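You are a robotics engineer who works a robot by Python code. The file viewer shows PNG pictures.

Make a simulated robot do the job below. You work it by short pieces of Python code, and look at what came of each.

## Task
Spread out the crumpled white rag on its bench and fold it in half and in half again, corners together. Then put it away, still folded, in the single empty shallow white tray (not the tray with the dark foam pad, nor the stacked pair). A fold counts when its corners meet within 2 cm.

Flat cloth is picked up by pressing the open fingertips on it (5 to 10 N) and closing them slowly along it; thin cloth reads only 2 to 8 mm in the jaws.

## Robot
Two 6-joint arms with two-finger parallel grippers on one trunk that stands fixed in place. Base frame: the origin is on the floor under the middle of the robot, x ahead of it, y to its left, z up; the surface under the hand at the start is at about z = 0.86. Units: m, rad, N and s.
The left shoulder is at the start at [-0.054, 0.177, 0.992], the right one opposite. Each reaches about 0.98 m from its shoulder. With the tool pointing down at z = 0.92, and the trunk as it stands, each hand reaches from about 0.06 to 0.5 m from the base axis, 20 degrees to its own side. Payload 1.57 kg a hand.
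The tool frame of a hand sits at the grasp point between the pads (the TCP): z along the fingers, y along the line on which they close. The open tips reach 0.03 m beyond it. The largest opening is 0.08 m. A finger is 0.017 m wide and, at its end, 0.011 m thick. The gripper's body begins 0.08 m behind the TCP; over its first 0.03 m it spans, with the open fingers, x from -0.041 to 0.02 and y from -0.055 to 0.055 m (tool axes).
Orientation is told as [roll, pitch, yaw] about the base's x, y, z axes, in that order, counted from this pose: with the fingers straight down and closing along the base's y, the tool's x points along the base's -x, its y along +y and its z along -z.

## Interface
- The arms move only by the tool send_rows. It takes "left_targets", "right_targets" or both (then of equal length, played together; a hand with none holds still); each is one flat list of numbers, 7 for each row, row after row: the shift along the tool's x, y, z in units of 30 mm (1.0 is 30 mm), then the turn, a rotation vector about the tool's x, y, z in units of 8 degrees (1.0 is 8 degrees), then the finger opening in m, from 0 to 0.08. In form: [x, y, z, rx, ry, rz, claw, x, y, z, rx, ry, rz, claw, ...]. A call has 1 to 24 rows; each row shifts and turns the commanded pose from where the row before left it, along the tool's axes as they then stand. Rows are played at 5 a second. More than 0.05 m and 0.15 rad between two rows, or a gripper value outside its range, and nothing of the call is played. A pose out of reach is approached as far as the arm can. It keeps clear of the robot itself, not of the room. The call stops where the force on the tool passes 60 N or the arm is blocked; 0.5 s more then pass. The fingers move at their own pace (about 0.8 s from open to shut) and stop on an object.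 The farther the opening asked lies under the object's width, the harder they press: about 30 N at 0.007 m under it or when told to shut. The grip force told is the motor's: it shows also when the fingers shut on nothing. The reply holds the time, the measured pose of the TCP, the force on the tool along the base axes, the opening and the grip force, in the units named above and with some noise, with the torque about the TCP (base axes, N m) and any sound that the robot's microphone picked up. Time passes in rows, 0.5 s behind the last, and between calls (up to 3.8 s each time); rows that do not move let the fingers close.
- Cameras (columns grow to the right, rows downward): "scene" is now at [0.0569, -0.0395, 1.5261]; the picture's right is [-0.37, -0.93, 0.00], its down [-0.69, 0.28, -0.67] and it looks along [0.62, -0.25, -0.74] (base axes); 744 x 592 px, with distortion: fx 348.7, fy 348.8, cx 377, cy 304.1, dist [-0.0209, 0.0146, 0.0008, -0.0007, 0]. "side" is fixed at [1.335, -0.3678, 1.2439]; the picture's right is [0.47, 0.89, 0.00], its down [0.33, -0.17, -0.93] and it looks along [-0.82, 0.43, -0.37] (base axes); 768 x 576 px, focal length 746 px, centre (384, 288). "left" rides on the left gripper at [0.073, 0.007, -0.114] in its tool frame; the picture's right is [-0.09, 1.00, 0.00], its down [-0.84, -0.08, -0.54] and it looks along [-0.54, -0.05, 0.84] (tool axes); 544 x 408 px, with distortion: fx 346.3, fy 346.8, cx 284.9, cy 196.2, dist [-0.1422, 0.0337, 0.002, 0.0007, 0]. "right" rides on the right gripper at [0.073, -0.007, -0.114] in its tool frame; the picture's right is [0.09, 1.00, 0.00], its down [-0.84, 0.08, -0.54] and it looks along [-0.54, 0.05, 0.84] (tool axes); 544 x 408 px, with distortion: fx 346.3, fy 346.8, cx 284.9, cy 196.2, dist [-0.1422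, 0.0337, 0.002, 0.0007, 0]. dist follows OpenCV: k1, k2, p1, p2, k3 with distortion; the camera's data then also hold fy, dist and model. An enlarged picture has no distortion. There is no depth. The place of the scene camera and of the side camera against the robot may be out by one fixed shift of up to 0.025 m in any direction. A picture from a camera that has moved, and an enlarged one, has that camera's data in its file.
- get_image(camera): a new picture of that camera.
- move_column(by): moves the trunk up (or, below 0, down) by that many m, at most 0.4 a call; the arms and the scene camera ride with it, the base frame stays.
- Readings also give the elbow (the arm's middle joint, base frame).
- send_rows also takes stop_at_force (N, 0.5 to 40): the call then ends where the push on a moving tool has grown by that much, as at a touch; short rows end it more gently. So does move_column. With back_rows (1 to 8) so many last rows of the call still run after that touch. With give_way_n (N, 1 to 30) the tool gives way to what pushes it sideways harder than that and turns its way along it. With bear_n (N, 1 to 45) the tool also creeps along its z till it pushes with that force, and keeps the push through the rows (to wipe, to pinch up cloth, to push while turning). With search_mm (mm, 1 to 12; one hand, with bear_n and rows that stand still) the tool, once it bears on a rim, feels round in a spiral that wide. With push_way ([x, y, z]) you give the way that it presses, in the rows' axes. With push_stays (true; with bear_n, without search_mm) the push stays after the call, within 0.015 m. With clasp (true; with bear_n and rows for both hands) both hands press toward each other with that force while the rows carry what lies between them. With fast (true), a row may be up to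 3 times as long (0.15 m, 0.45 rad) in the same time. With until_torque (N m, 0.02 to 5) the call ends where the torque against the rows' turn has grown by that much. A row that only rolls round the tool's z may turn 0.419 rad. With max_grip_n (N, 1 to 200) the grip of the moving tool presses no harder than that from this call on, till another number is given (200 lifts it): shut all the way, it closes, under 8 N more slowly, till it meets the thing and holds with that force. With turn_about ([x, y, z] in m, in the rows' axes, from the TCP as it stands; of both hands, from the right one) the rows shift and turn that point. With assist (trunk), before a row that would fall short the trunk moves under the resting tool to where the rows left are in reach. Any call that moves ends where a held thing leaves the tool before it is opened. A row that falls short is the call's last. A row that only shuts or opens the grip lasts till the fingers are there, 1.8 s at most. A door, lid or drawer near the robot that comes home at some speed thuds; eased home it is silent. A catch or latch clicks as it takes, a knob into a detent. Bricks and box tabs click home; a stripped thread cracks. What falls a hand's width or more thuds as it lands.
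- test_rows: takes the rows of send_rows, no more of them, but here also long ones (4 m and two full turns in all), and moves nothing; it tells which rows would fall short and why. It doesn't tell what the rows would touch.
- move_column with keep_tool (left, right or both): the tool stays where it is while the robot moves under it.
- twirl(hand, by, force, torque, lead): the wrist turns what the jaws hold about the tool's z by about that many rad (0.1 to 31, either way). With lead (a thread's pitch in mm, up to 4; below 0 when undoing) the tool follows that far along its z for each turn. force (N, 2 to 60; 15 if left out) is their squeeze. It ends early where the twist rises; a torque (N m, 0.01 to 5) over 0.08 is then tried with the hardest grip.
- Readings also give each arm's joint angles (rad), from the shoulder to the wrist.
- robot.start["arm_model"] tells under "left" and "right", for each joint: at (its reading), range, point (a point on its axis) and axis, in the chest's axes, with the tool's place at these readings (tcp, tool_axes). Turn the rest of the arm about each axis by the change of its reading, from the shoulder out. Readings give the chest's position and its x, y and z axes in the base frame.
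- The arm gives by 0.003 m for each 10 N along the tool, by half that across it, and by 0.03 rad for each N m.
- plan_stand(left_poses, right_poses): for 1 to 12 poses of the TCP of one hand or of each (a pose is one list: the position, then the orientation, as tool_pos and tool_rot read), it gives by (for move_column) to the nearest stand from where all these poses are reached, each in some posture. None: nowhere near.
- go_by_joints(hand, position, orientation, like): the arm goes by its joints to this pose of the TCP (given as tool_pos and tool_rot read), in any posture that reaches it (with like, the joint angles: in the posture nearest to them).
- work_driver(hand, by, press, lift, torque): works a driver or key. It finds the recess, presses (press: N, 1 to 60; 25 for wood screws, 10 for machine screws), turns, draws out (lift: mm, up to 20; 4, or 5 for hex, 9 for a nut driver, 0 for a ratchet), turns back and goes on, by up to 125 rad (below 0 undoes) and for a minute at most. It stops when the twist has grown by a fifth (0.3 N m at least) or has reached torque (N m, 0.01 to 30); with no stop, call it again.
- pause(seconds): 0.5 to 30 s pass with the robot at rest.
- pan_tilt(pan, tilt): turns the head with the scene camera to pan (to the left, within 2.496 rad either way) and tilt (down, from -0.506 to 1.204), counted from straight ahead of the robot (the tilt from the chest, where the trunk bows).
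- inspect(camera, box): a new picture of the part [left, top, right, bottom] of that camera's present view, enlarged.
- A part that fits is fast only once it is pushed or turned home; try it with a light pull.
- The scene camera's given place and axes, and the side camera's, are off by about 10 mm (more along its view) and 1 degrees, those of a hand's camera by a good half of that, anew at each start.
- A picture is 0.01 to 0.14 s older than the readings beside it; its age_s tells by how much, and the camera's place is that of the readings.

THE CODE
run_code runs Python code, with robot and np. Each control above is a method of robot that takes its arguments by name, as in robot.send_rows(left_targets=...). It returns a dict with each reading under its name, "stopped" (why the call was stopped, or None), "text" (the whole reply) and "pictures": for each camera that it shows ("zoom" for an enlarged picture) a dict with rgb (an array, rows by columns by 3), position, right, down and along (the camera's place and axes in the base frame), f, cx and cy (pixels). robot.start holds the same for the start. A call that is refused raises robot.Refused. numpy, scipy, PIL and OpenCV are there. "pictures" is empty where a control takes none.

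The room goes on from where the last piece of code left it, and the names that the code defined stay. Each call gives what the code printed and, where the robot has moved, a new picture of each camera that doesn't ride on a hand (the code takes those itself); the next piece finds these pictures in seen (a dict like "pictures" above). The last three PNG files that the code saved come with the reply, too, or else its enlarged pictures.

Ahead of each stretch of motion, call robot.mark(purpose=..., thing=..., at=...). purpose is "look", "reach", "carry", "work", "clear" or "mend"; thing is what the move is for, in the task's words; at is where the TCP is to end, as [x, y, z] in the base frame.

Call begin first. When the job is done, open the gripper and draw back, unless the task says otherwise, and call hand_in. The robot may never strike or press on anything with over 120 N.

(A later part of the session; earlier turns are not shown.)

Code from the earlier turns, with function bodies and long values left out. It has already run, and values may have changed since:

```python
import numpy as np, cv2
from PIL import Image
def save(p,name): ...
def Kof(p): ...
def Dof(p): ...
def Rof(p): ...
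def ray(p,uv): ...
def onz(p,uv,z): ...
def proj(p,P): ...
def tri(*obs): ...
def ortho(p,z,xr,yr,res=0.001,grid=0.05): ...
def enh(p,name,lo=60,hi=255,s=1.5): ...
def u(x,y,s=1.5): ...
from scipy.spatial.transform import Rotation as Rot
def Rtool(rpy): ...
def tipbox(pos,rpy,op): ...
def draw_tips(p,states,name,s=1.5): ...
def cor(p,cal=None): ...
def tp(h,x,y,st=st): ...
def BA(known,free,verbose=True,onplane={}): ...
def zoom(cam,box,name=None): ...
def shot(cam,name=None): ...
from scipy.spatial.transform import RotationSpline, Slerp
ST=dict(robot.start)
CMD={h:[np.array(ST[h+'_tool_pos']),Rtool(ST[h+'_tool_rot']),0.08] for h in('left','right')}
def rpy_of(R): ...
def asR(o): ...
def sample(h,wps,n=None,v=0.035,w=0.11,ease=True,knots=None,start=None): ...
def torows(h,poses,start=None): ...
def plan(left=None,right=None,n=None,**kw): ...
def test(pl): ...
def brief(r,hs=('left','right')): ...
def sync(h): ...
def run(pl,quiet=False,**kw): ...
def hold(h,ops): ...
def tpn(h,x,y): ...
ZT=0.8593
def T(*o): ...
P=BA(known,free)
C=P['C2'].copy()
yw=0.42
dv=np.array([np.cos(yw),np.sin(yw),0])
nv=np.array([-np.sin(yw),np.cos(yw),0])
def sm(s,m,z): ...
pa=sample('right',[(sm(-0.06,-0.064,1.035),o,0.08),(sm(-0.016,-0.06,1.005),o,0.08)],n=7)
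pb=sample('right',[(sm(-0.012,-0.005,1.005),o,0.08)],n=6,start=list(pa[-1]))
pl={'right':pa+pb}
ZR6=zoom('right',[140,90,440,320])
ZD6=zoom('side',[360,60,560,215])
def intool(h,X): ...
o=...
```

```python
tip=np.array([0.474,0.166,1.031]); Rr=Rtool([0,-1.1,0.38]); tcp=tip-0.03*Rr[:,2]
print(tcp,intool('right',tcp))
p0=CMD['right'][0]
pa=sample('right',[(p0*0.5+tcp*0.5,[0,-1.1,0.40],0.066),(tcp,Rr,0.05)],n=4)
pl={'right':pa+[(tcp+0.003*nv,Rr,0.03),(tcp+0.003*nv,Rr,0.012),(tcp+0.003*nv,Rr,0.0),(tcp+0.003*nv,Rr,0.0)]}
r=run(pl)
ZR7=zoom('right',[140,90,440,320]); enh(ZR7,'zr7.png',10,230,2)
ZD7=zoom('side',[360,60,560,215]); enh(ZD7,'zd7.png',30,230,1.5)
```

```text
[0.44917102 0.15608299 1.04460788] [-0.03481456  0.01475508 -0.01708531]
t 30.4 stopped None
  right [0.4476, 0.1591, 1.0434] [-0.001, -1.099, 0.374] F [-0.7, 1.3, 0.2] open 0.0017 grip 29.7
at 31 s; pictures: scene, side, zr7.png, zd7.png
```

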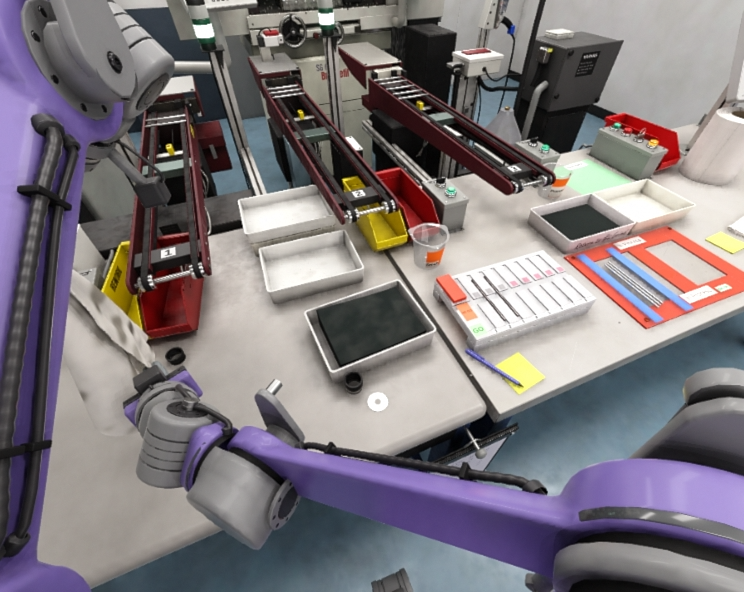

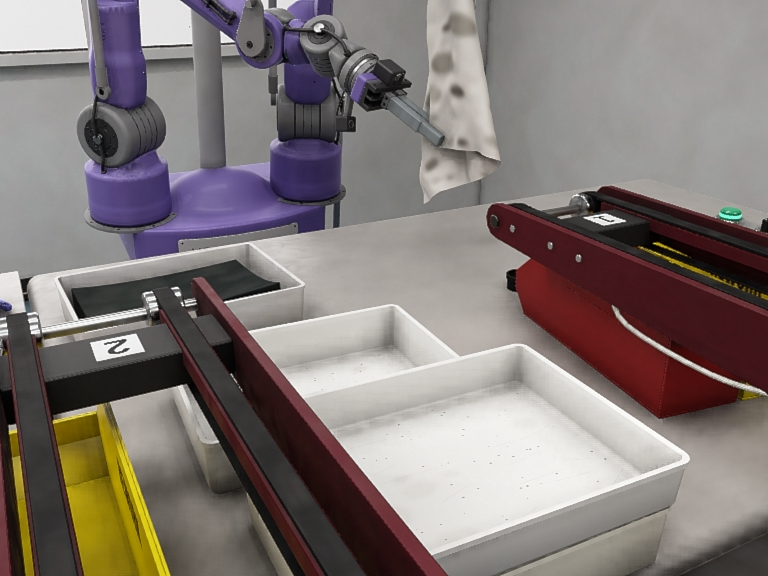

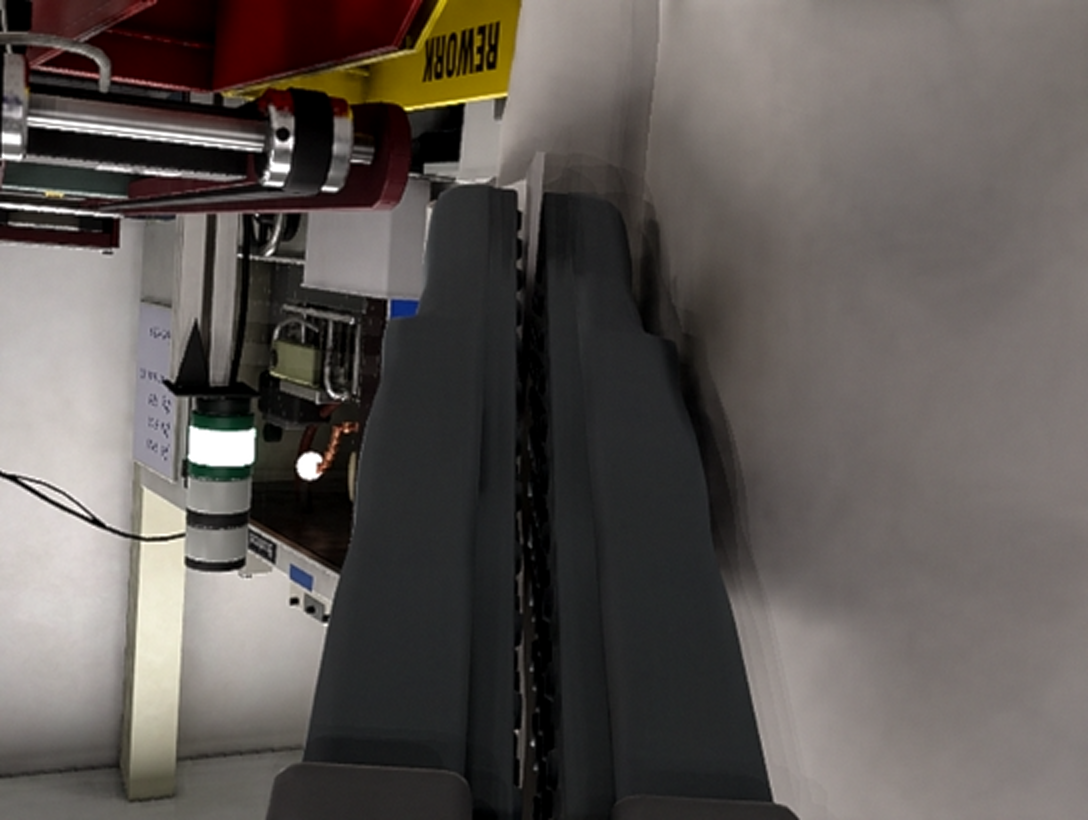

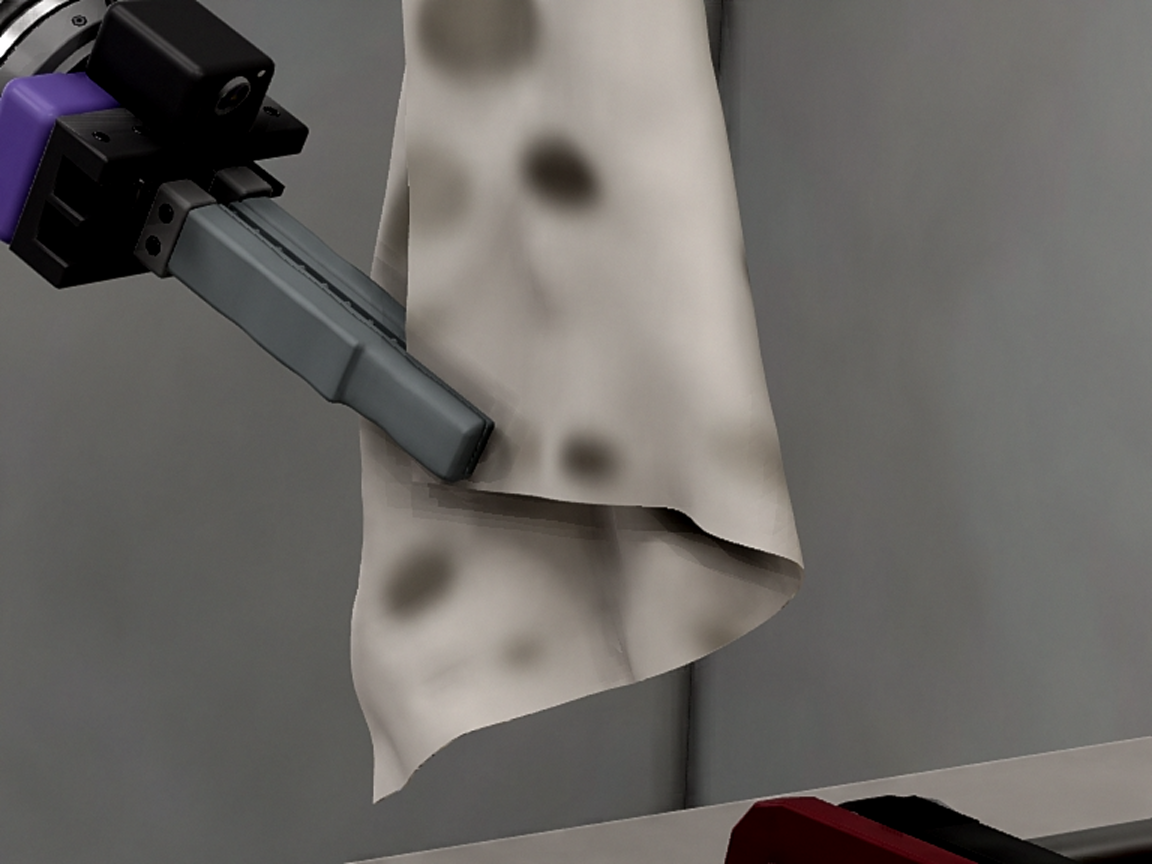

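```python
def Rlay(th,p,yaw=np.pi/2): return Rot.from_euler('y',-th).as_matrix()@Rtool([0,p,yaw])
def exitL(p,R): return p+R@np.array([0.0085,0,0.0])
def exitR(p,R): return p+R@np.array([-0.0085,0,0.003])
eL0=exitL(*CMD['left'][:2]); eR0=exitR(*CMD['right'][:2]); print(eL0,eR0,np.linalg.norm(eL0-eR0))
RL1=Rlay(0.45,-0.1); RR1=Rlay(0.45,0.12)
eL1=np.array([0.525,0.26,1.21]); eR1=np.array([0.525,0.015,1.21])
n=20; t=np.linspace(0,1,n+1)[1:]; t=0.5*t+0.5*(3*t**2-2*t**3)
v0=eL0-eR0; v1=eL1-eR1; ang=np.arccos(v0@v1/np.linalg.norm(v0)/np.linalg.norm(v1))
sl=Slerp([0,1],Rot.from_matrix([CMD['left'][1],RL1])); sr=Slerp([0,1],Rot.from_matrix([CMD['right'][1],RR1]))
PL=[];PR=[]
for a in t:
    d=(np.sin((1-a)*ang)*v0/np.linalg.norm(v0)+np.sin(a*ang)*v1/np.linalg.norm(v1))/np.sin(ang)
    ln=np.linalg.norm(v0)*(1-a)+np.linalg.norm(v1)*a-0.012*np.sin(np.pi*a)
    eL=eL0*(1-a)+eL1*a; eR=eL-d*ln
    Ra=sl(a).as_matrix(); Rb=sr(a).as_matrix()
    PL.append((eL-Ra@np.array([0.0085,0,0]),Ra,0.0)); PR.append((eR-Rb@np.array([-0.0085,0,0.003]),Rb,0.0))
pl={'left':PL,'right':PR}
print(test(pl))
for k in range(0,n,4): print(PL[k][0].round(3),rpy_of(PL[k][1]).round(2),PR[k][0].round(3),rpy_of(PR[k][1]).round(2))
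tt={'left':PL[1::3]+[(np.array([0.55,0.265,1.16]),Rlay(0.5,-0.1),0),(np.array([0.42,0.265,1.0]),Rlay(0.7,-0.1),0),(np.array([0.28,0.265,0.895]),Rlay(0.8,-0.1),0)],'right':PR[1::3]+[(np.array([0.55,0.005,1.16]),Rlay(0.5,0.12),0),(np.array([0.42,0.005,1.0]),Rlay(0.7,0.12),0),(np.array([0.28,0.005,0.895]),Rlay(0.8,0.12),0)]}
print(test(tt))
```

```text
[0.46962625 0.18472955 1.29834172] [0.45401116 0.16124407 1.05082236] 0.24912092277760392
every row is in reach
[0.472 0.192 1.302] [-0.02 -0.88  1.51] [0.45  0.15  1.045] [-0.06 -1.08  0.46]
[0.481 0.206 1.286] [-0.13 -0.74  1.57] [0.461 0.103 1.053] [-0.31 -0.9   0.8 ]
[0.494 0.225 1.264] [-0.24 -0.55  1.61] [0.478 0.052 1.083] [-0.46 -0.61  1.08]
[0.507 0.244 1.241] [-0.34 -0.35  1.63] [0.497 0.017 1.132] [-0.5  -0.3   1.28]
[0.519 0.26  1.221] [-0.41 -0.18  1.62] [0.514 0.005 1.184] [-0.48 -0.03  1.44]
every row is in reach
at 31 s; pictures: scene, side
```

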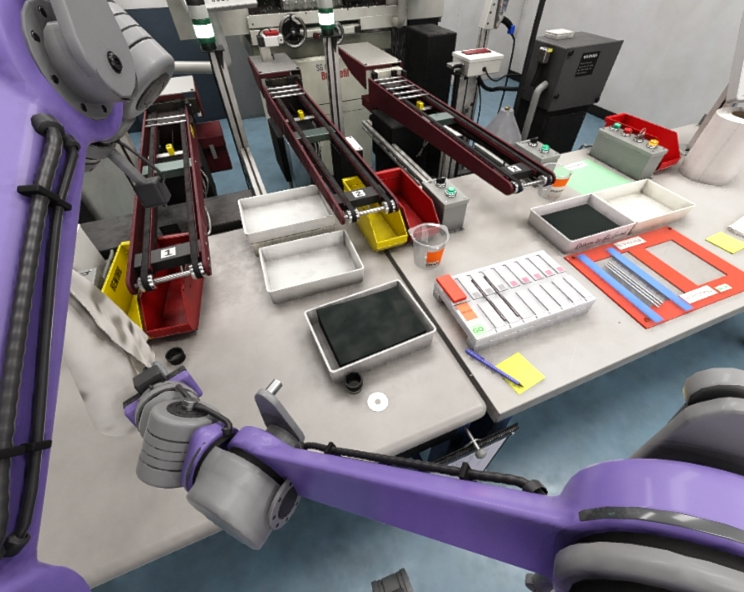

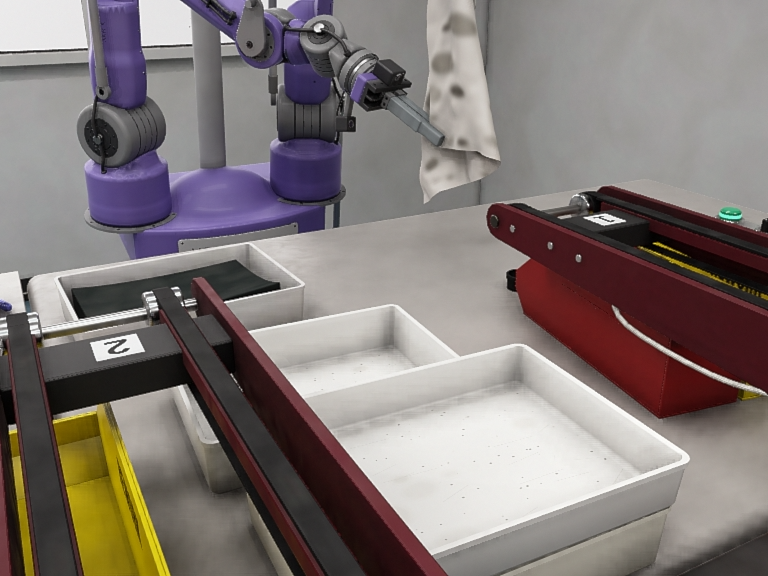

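```python
robot.mark(purpose='work',thing='white rag: open it out between both hands',at=[0.525,0.007,1.21])
r=run(pl)
L5=shot('left','l5.png'); R5=shot('right','r5.png')
```

```text
t 35.5 stopped None
  left [0.523, 0.2677, 1.2123] [-0.456, -0.094, 1.62] F [0.2, 0.0, -0.3] open 0.0035 grip 22.4
  right [0.5225, 0.0073, 1.2154] [-0.453, 0.11, 1.517] F [0.1, 1.0, 0.2] open 0.0017 grip 30.2
at 36 s; pictures: scene, side, l5.png, r5.png
```

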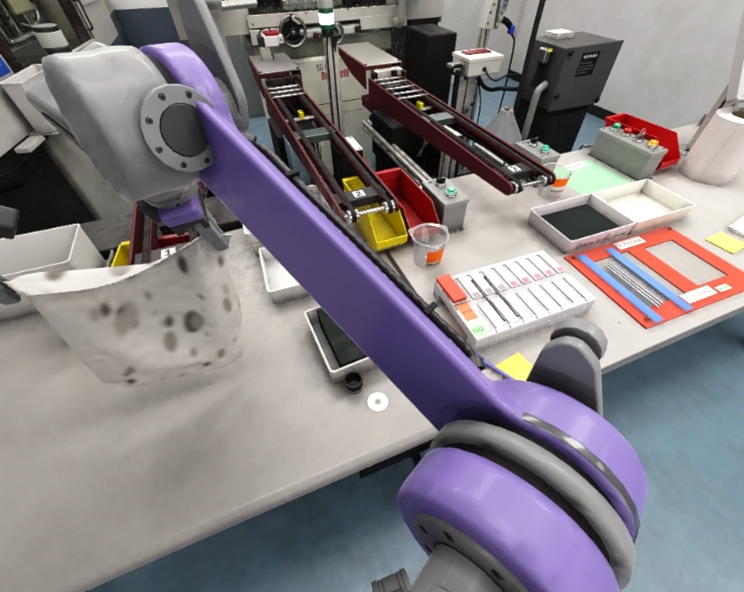

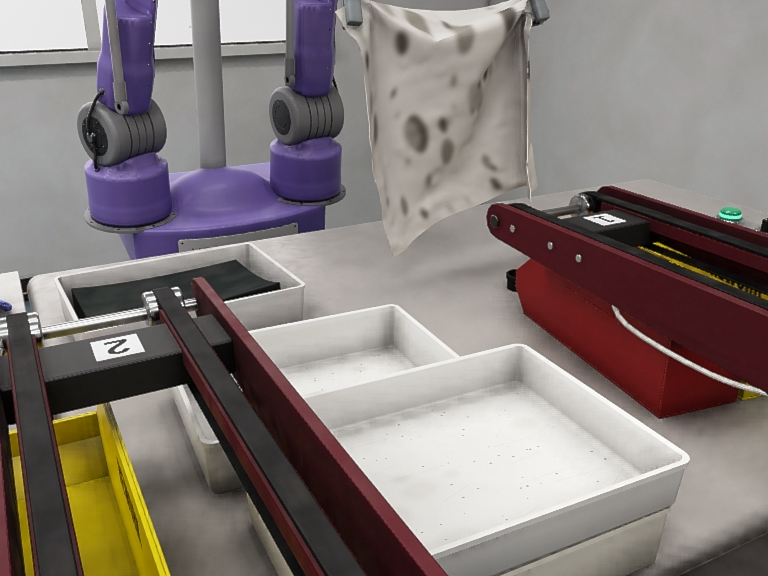

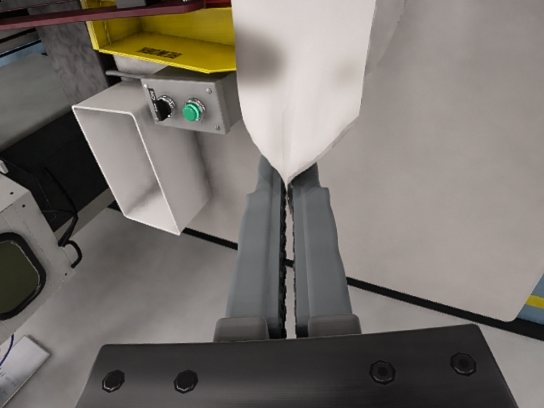

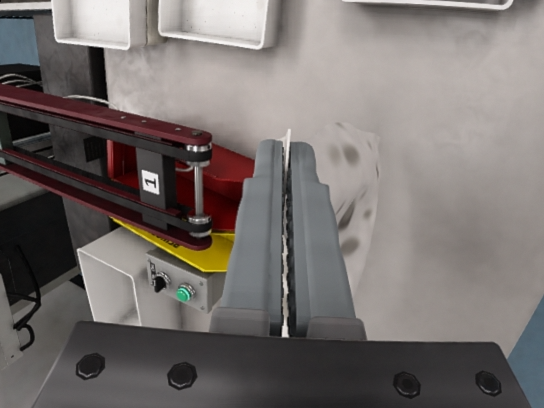

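```python
Z8=zoom('scene',[0,200,270,410]); enh(Z8,'z8.png',20,240,1.5)
ZD8=zoom('side',[270,0,630,270]); enh(ZD8,'zd8.png',20,230,1.5)
```

```text
at 37 s; pictures: z8.png, zd8.png
```

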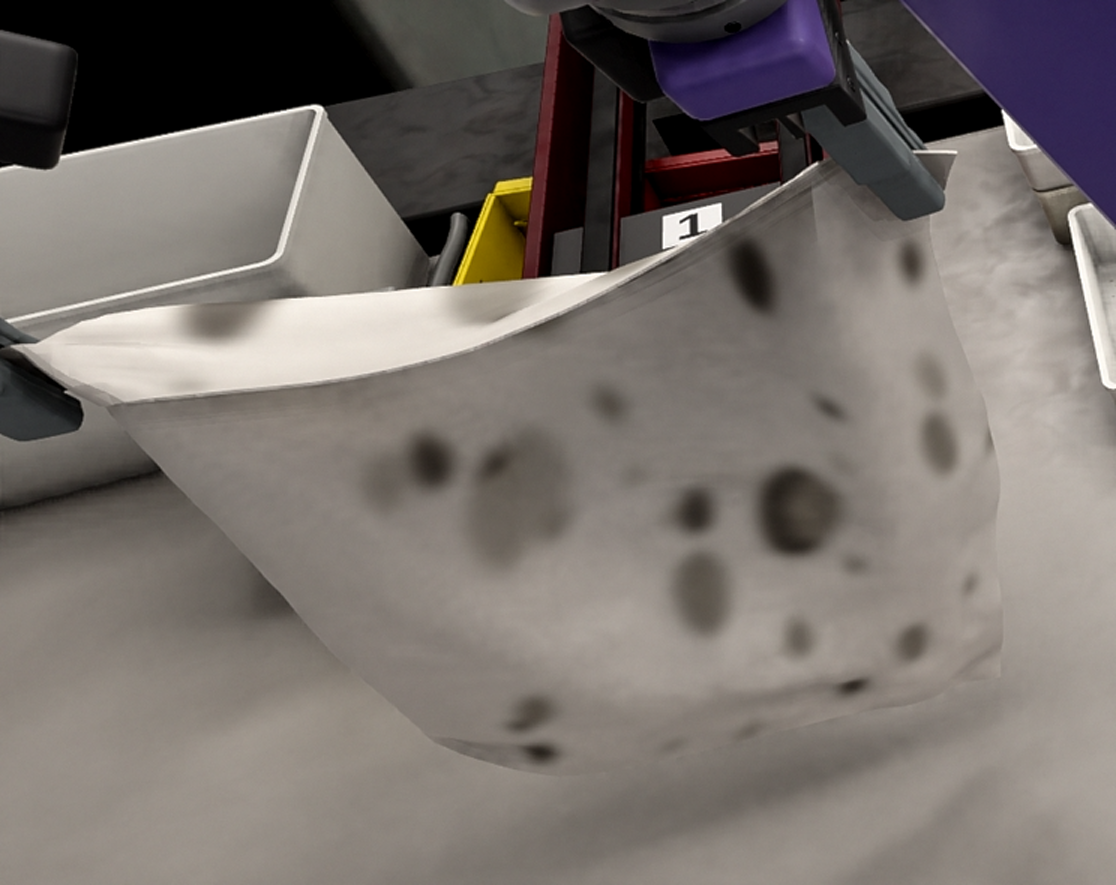

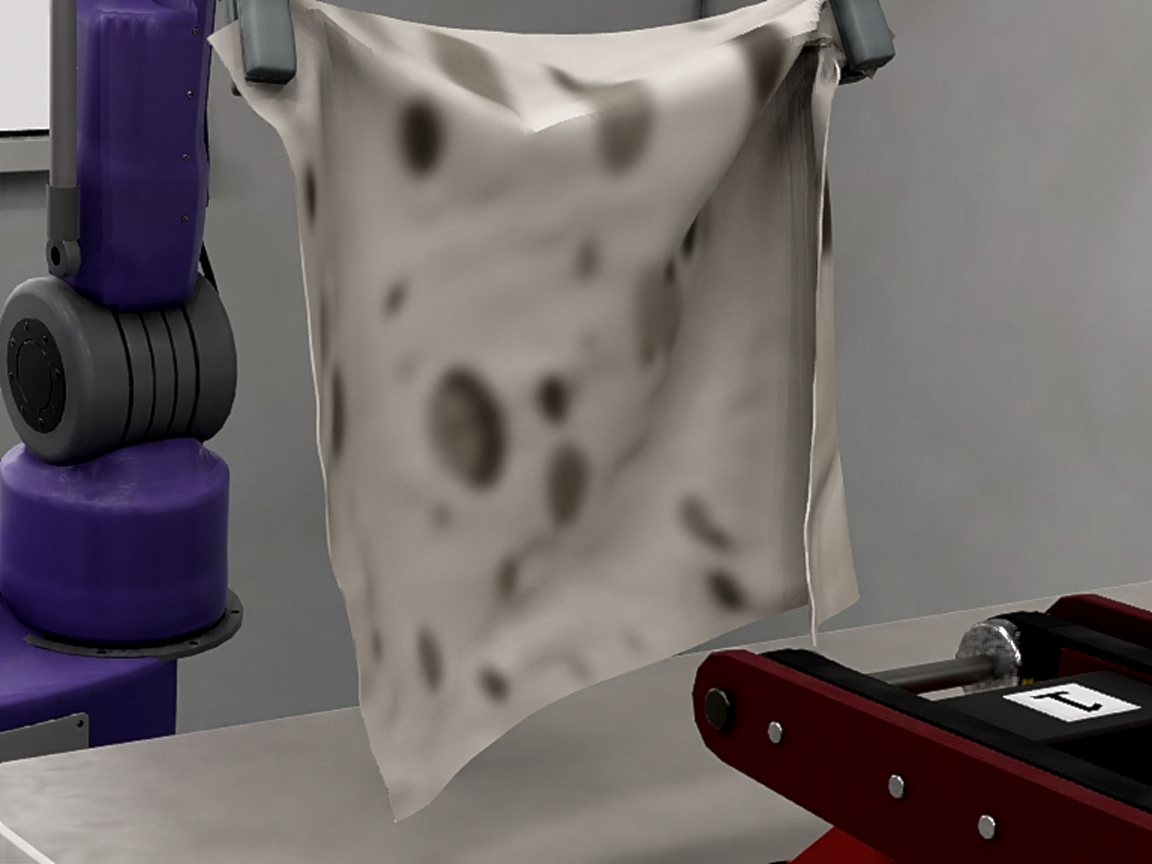

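```python
for nm,o in {'D':[(Z8,u(1000,676)),(ZD8,u(396,822))],'C':[(Z8,u(956,152)),(ZD8,u(209,40))],'fold':[(Z8,u(432,740)),(ZD8,u(858,597))],'big':[(Z8,u(797,510)),(ZD8,u(466,428))],'lowspot':[(Z8,u(541,752)),(ZD8,u(727,590))],'lowspot2':[(Z8,u(852,686)),(ZD8,u(494,683))],'top':[(Z8,u(752,275)),(ZD8,u(423,135))]}.items():
    X,e=T(*o); print(nm,X.round(3),e)
for x in (0.52,0.54,0.56,0.58,0.6):
    d=ray(cor(ZD8),u(815,645)); o=cor(ZD8)['position']; X=o+d*(x-o[0])/d[0]; print('A?',X.round(3),np.linalg.norm(X-exitL(*CMD['left'][:2])).round(3),(proj(cor(Z8),X)*1.5).round())
# top hem via epipolar match
hs=np.array([(20,347),(108,404),(200,396),(300,385),(400,368),(500,340),(600,292),(700,238),(760,203),(820,163)],float)
hd=np.array([(295,0),(350,10),(400,20),(450,28),(500,33),(560,35),(620,33),(680,25),(720,15),(765,0)],float)
from scipy.interpolate import interp1d
hdd=interp1d(np.arange(len(hd)),hd,axis=0,kind='quadratic')(np.linspace(0,len(hd)-1,200))
for q in hs:
    best=min(((np.abs(np.concatenate(T((Z8,u(*q)),(ZD8,u(*w)))[1])).sum(),tuple(w)) for w in hdd))
    print(q,np.round(best[1]),round(best[0],1),T((Z8,u(*q)),(ZD8,u(*best[1])))[0].round(3))
```

```text
D [0.533 0.057 0.898] [array([0.1, 0. ]), array([-0.1,  0.1])]
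C [ 0.526 -0.015  1.202] [array([0.8, 0.4]), array([ 0.6, -0.5])]
fold [0.543 0.278 0.966] [array([-3.5, -1.2]), array([-2.6,  2.2])]
big [0.524 0.093 1.055] [array([1.5, 0.5]), array([ 1.1, -0.8])]
lowspot [0.514 0.231 0.97 ] [array([-0.8, -0.2]), array([-0.7,  0.5])]
lowspot2 [0.517 0.112 0.945] [array([0.1, 0.1]), array([-0.,  0.])]
top [0.533 0.067 1.167] [array([-0.2, -0.1]), array([-0.3,  0.2])]
A? [0.52  0.277 0.941] 0.27 [459. 811.]
A? [0.54  0.261 0.948] 0.263 [494. 752.]
A? [0.56  0.245 0.955] 0.258 [528. 696.]
A? [0.58  0.229 0.962] 0.256 [561. 642.]
A? [0.6   0.213 0.969] 0.257 [592. 589.]
[ 20. 347.] [765.   0.] 39.5 [0.505 0.244 1.216]
[108. 404.] [728.  13.] 0.9 [0.492 0.232 1.206]
[200. 396.] [683.  24.] 0.4 [0.491 0.211 1.202]
[300. 385.] [627.  32.] 0.4 [0.488 0.185 1.199]
[400. 368.] [564.  35.] 0.6 [0.484 0.158 1.199]
[500. 340.] [504.  33.] 0.1 [0.485 0.13  1.2  ]
[600. 292.] [449.  28.] 0.6 [0.494 0.1   1.203]
[700. 238.] [388.  18.] 0.5 [0.504 0.068 1.207]
[760. 203.] [347.   9.] 0.8 [0.51  0.048 1.211]
[820. 163.] [311.   3.] 0.3 [0.521 0.028 1.213]
at 37 s; pictures: none, as the robot has not moved
```

```python
def Rz(a): return Rot.from_euler('z',a).as_matrix()
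RL2=Rz(0.45)@Rlay(0.35,-0.1); RR2=Rlay(0.45,0.12)
pL=np.array([0.583,0.281,1.145]); pR=np.array([0.578,0.014,1.19])
print(np.linalg.norm(exitL(pL,RL2)-exitR(pR,RR2)))
pl=plan(left=[(pL,RL2,0.0)],right=[(pR,RR2,0.0)],n=9)
RL3=Rz(0.45)@Rlay(0.3,-0.05); RR3=Rlay(0.8,0.1)
tt={'left':pl['left'][2::3]+[(np.array([0.45,0.281,1.02]),RL2,0),(np.array([0.312,0.281,0.895]),RL3,0)],'right':pl['right'][2::3]+[(np.array([0.42,0.014,1.04]),Rlay(0.6,0.1),0),(np.array([0.267,0.014,0.893]),RR3,0)]}
tx=test(tt); print(tx)
if 'every row' in tx:
    robot.mark(purpose='work',thing='white rag: lay it flat on the bench',at=[0.267,0.014,0.893])
    r=run(pl)
```

```text
0.25504962649018803
every row is in reach
t 39.4 stopped None
  left [0.5802, 0.28, 1.146] [-0.358, -0.094, 2.056] F [-0.1, 0.5, -0.5] open 0.0035 grip 22.1
  right [0.5792, 0.0134, 1.1916] [-0.453, 0.108, 1.517] F [-0.3, 0.0, 0.6] open 0.0017 grip 30.4
at 39 s; pictures: scene, side
```

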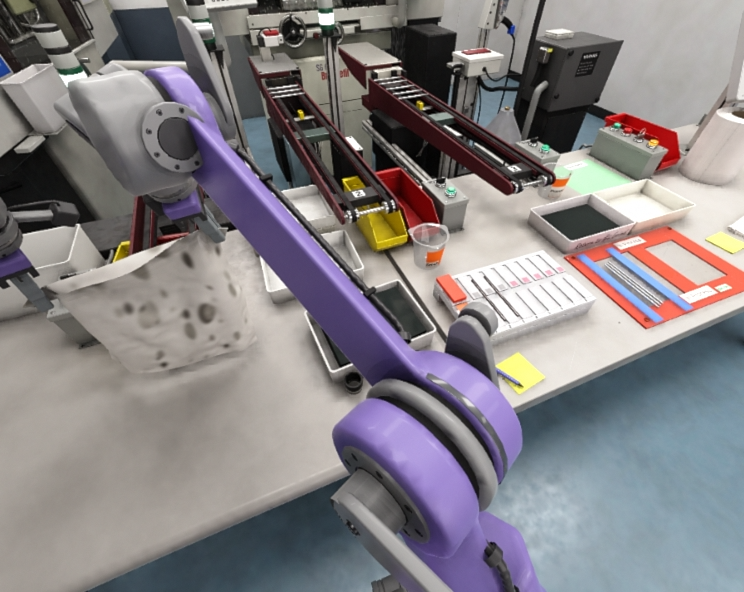

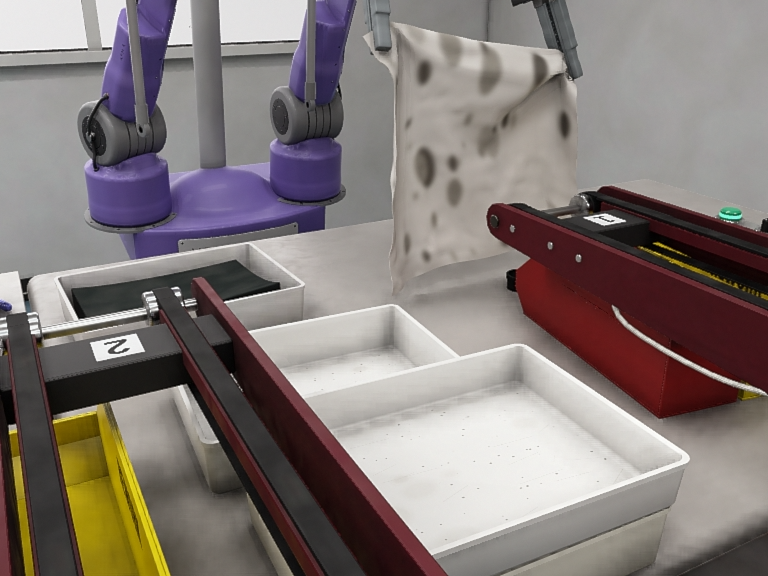

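```python
pl=plan(left=[([0.572,0.282,1.122],RL2,0.0),([0.316,0.284,0.896],RL3,0.0)],right=[([0.566,0.014,1.167],RR2,0.0),([0.268,0.014,0.894],RR3,0.0)],n=22,knots=[1.3,18])
print([round(float(np.linalg.norm(exitL(a[0],a[1])-exitR(b[0],b[1]))),3) for a,b in zip(pl['left'],pl['right'])])
r=run(pl)
S9=shot('scene'); Z9=zoom('scene',[20,320,330,560]); enh(Z9,'z9.png',20,250,1.5)
ZD9=zoom('side',[220,150,540,330]); enh(ZD9,'zd9.png',20,240,1.5)
```

```text
[0.255, 0.256, 0.256, 0.256, 0.256, 0.256, 0.256, 0.256, 0.256, 0.256, 0.256, 0.256, 0.256, 0.257, 0.257, 0.257, 0.257, 0.257, 0.258, 0.258, 0.259, 0.259]
t 45.4 stopped None
  left [0.3128, 0.2845, 0.8945] [-0.303, -0.044, 2.045] F [-1.0, -0.6, 0.0] open 0.0035 grip 22.5
  right [0.2682, 0.0138, 0.8944] [-0.801, 0.068, 1.493] F [0.0, -0.3, -0.2] open 0.0017 grip 29.6
at 46 s; pictures: scene, side, z9.png, zd9.png
```

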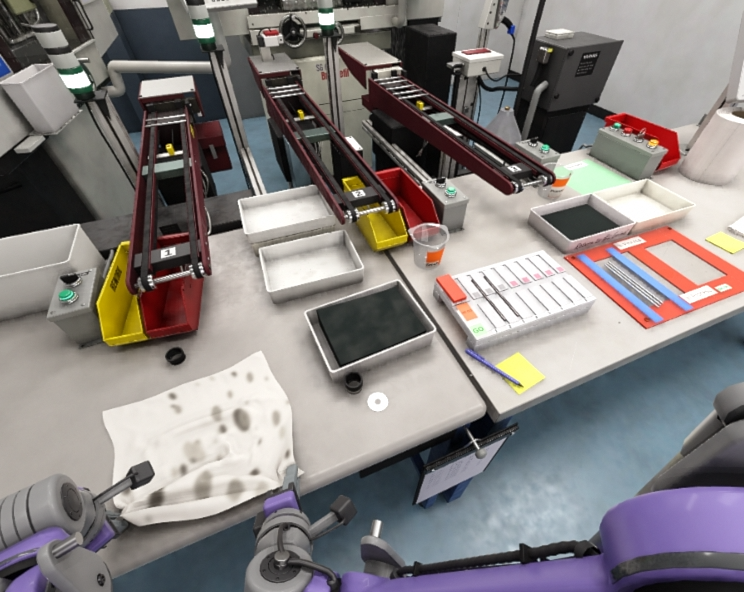

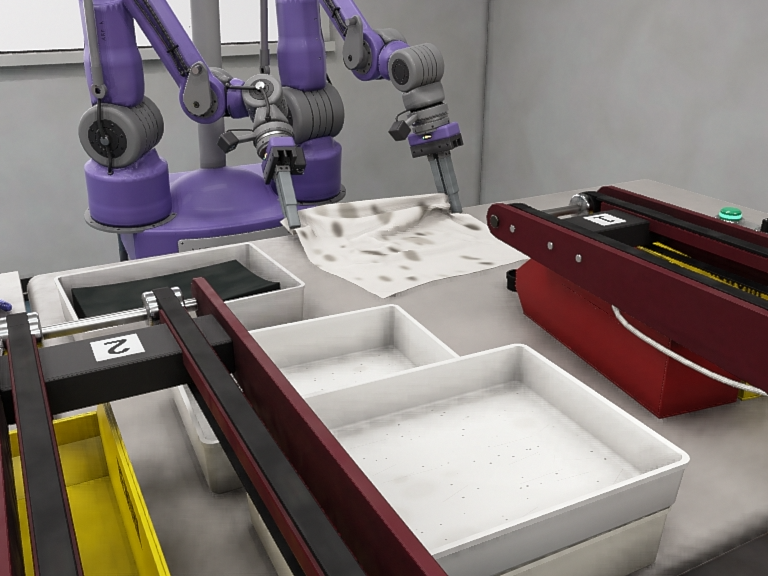

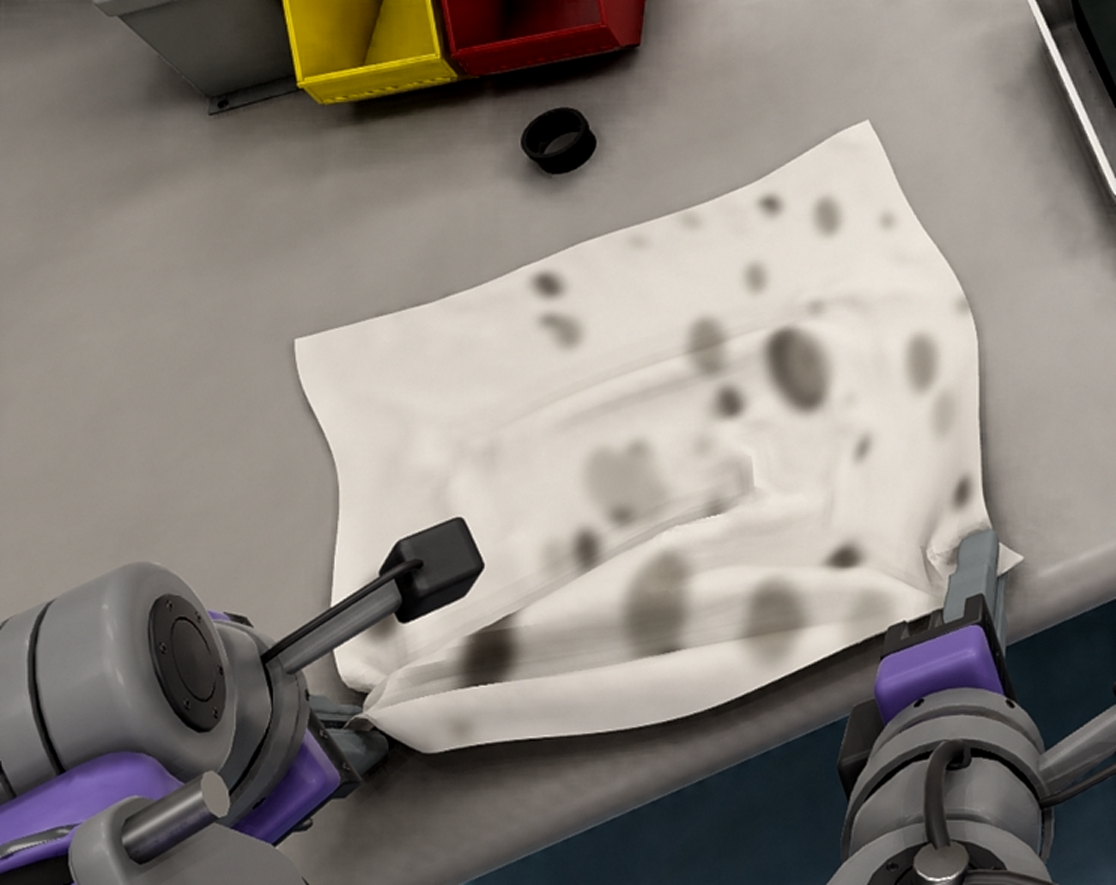

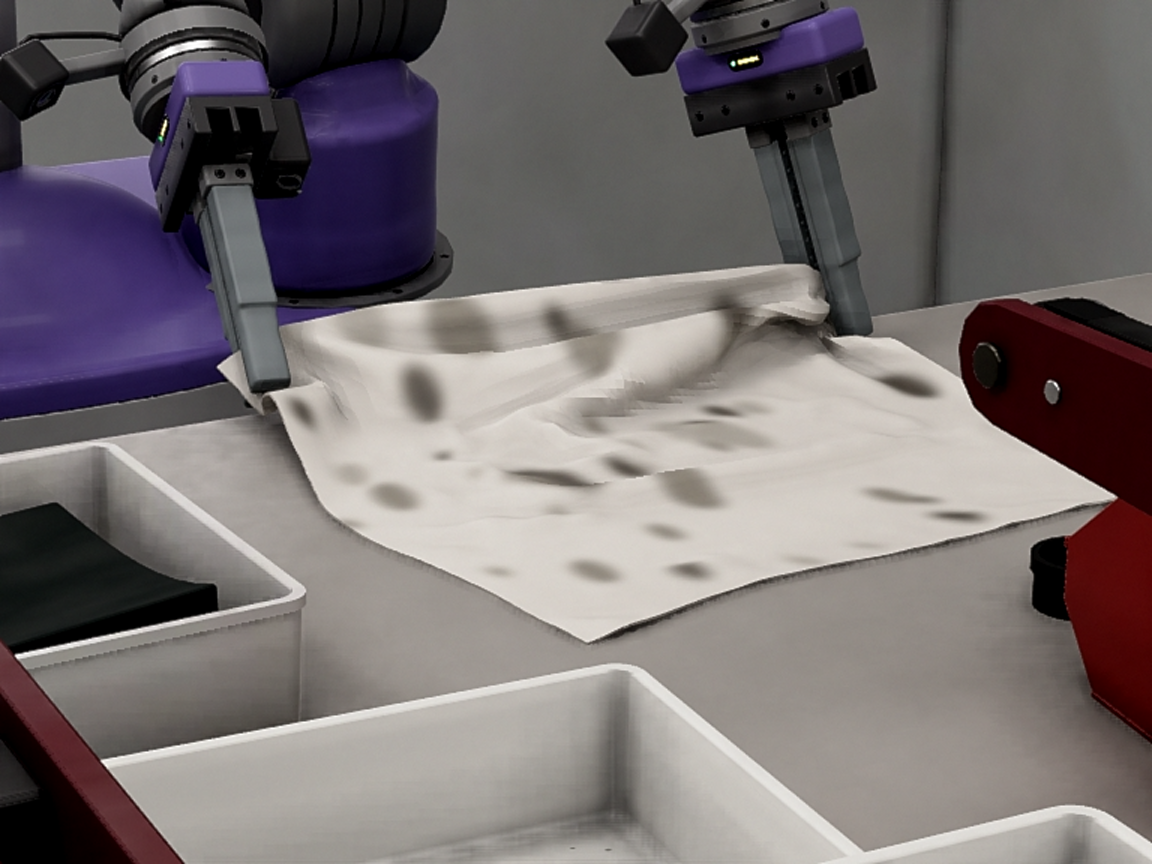

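```python
def topview(name='top.png',box=[20,320,330,570],xr=(0.2,0.66),yr=(-0.1,0.42),z=None,res=0.0005):
    p=zoom('scene',box); im=ortho(cor(p),z or ZT+0.002,xr,yr,res=res,grid=0.05); Image.fromarray(im).save(name); return p
Z10=topview()
L6=shot('left','l6.png'); R6=shot('right','r6.png')
```

```text
at 46 s; pictures: top.png, l6.png, r6.png
```

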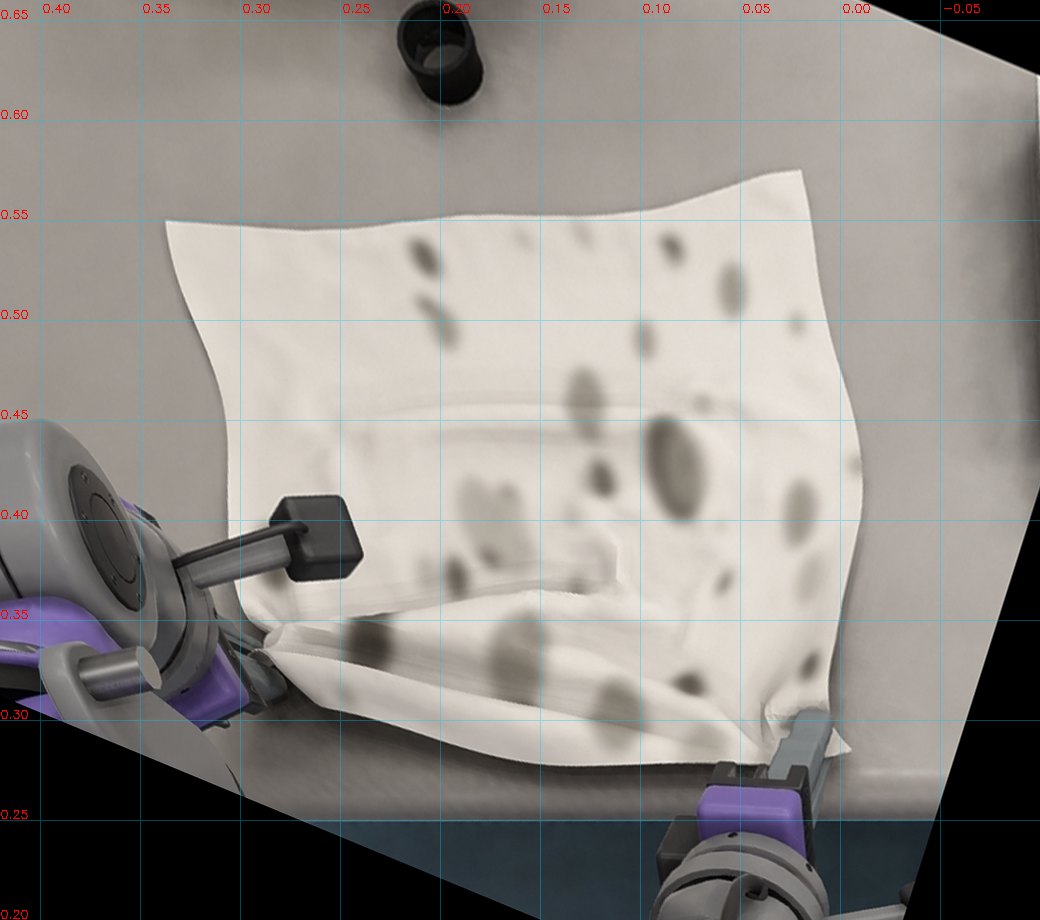

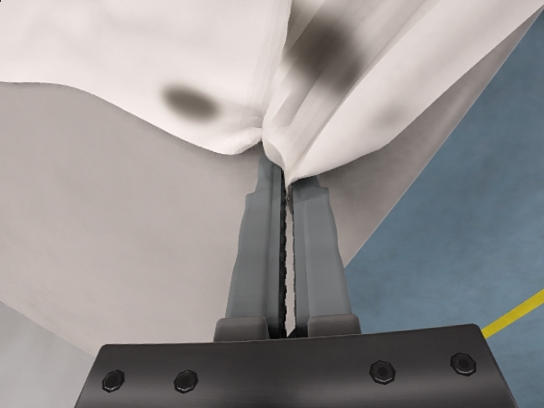

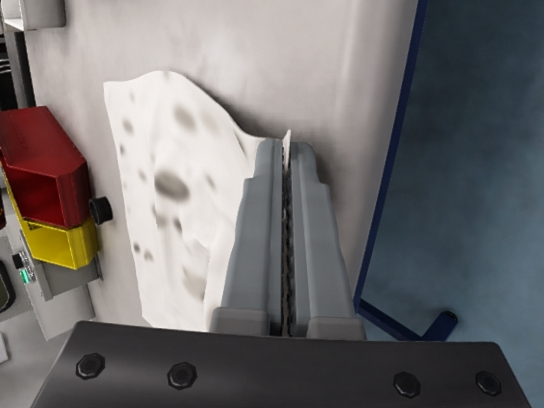

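```python
p,R,_=CMD['left']; 
ty=R[:,1].copy(); ty[2]=0; ty/=np.linalg.norm(ty); tx_=R[:,0].copy(); tx_[2]=0; tx_/=np.linalg.norm(tx_)
print(ty,tx_)
a=[(p+0.006*ty+[0,0,0.002],R,0.016),(p+0.013*ty+[0,0,0.004],R,0.032),(p+0.018*ty+[0,0,0.006],R,0.042)]
b=sample('left',[(p+0.02*ty-0.025*tx_+[0,0,0.025],None,0.045),(p+0.015*ty-0.045*tx_+[0,0,0.075],None,0.045)],n=5,start=list(a[-1]))
robot.mark(purpose='clear',thing='near left corner of the rag',at=[float(x) for x in b[-1][0]])
r=run({'left':a+b})
```

```text
[-0.9004471  -0.43496553  0.        ] [ 0.44823264 -0.89391694  0.        ]
t 47.9 stopped None
  left [0.2811, 0.3175, 0.9714] [-0.303, -0.044, 2.043] F [-1.2, 0.4, -0.6] open 0.0448 grip 0.0
at 48 s; pictures: scene, side
```

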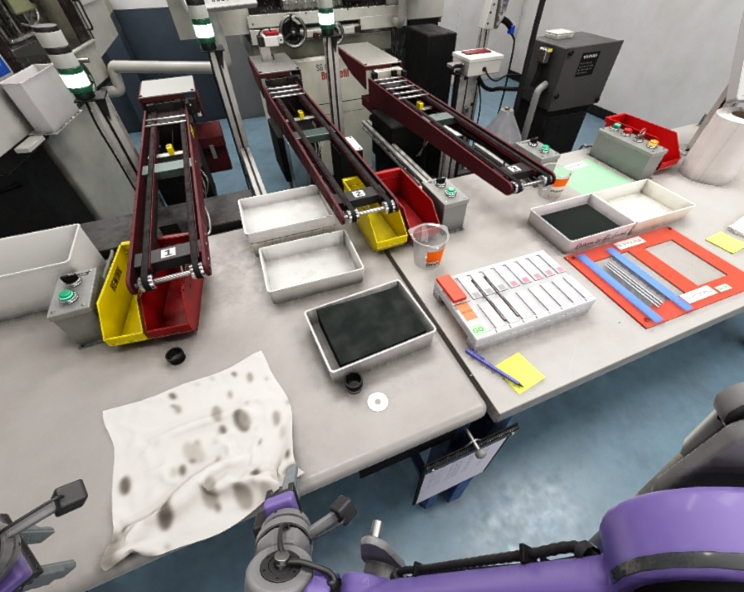

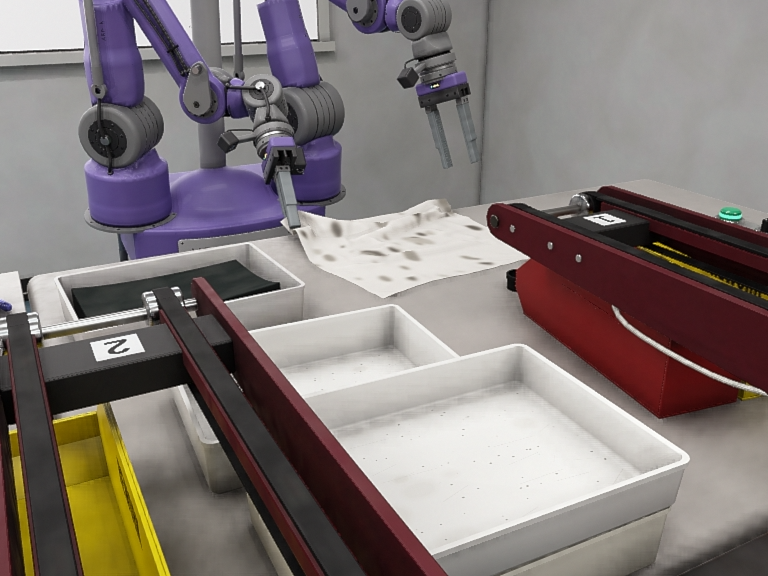

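```python
Z11=topview()
L7=shot('left','l7.png')
ZD11=zoom('side',[270,160,530,310]); enh(ZD11,'zd11.png',20,250,1.5)
```

```text
at 48 s; pictures: top.png, l7.png, zd11.png
```

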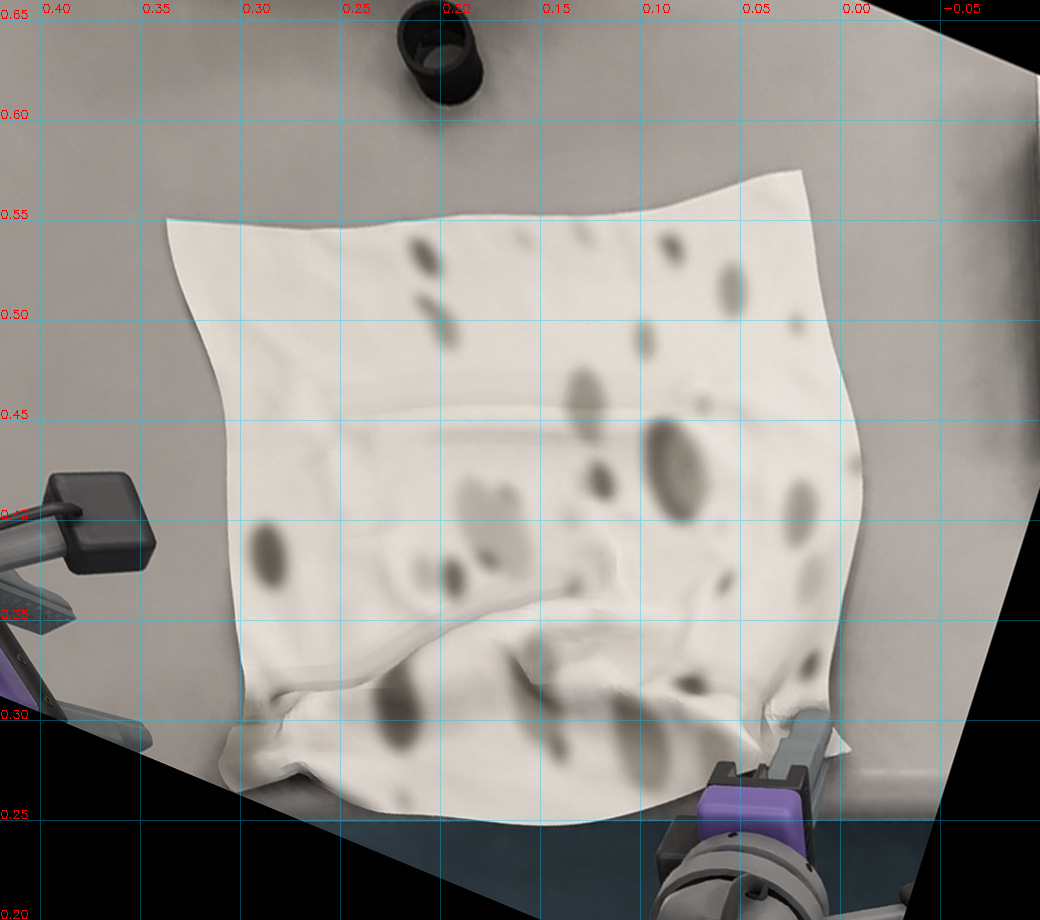

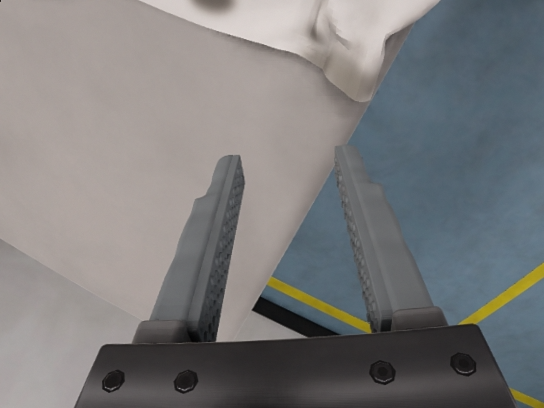

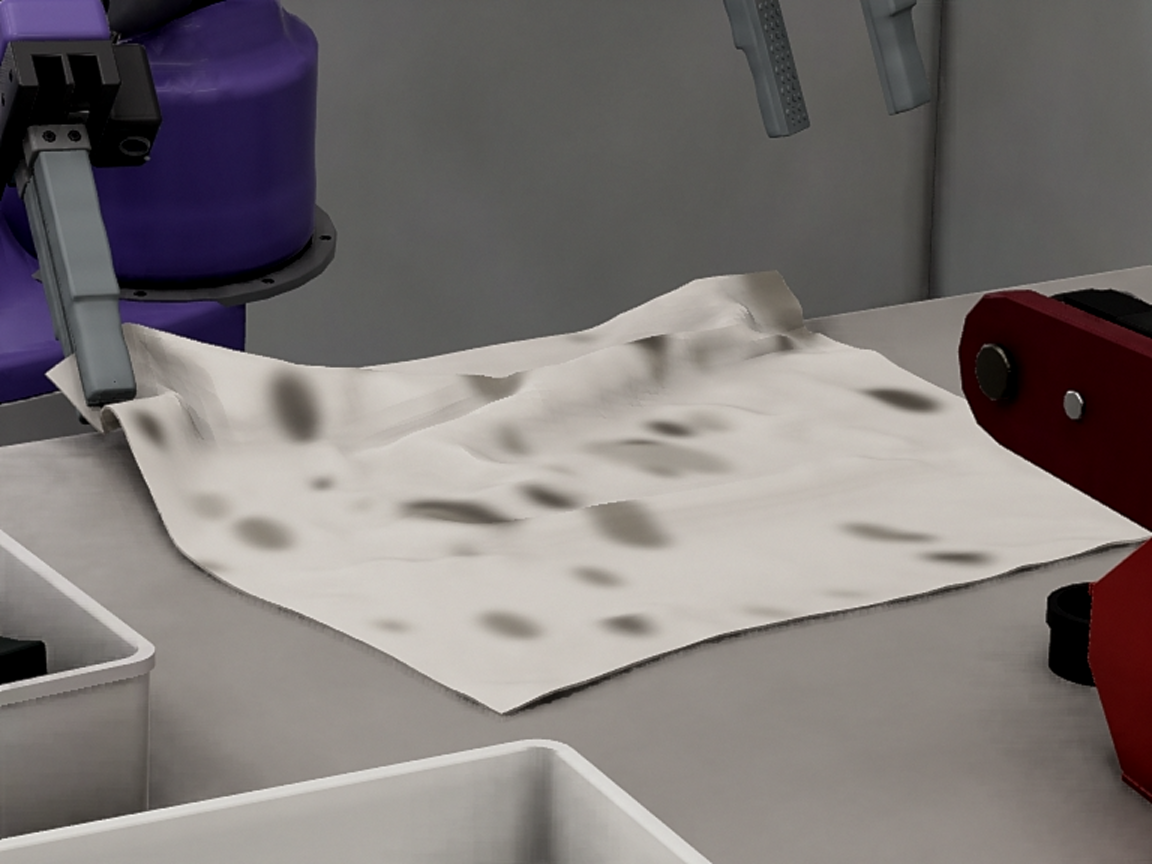

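```python
ZL8=zoom('left',[260,0,440,135]); enh(ZL8,'zl8.png',20,255,2)
Z12=zoom('scene',[70,490,200,592]); enh(Z12,'z12.png',20,255,1.5)
ZD12=zoom('side',[370,170,498,266]); enh(ZD12,'zd12.png',20,255,1.5)
```

```text
at 48 s; pictures: zl8.png, z12.png, zd12.png
```

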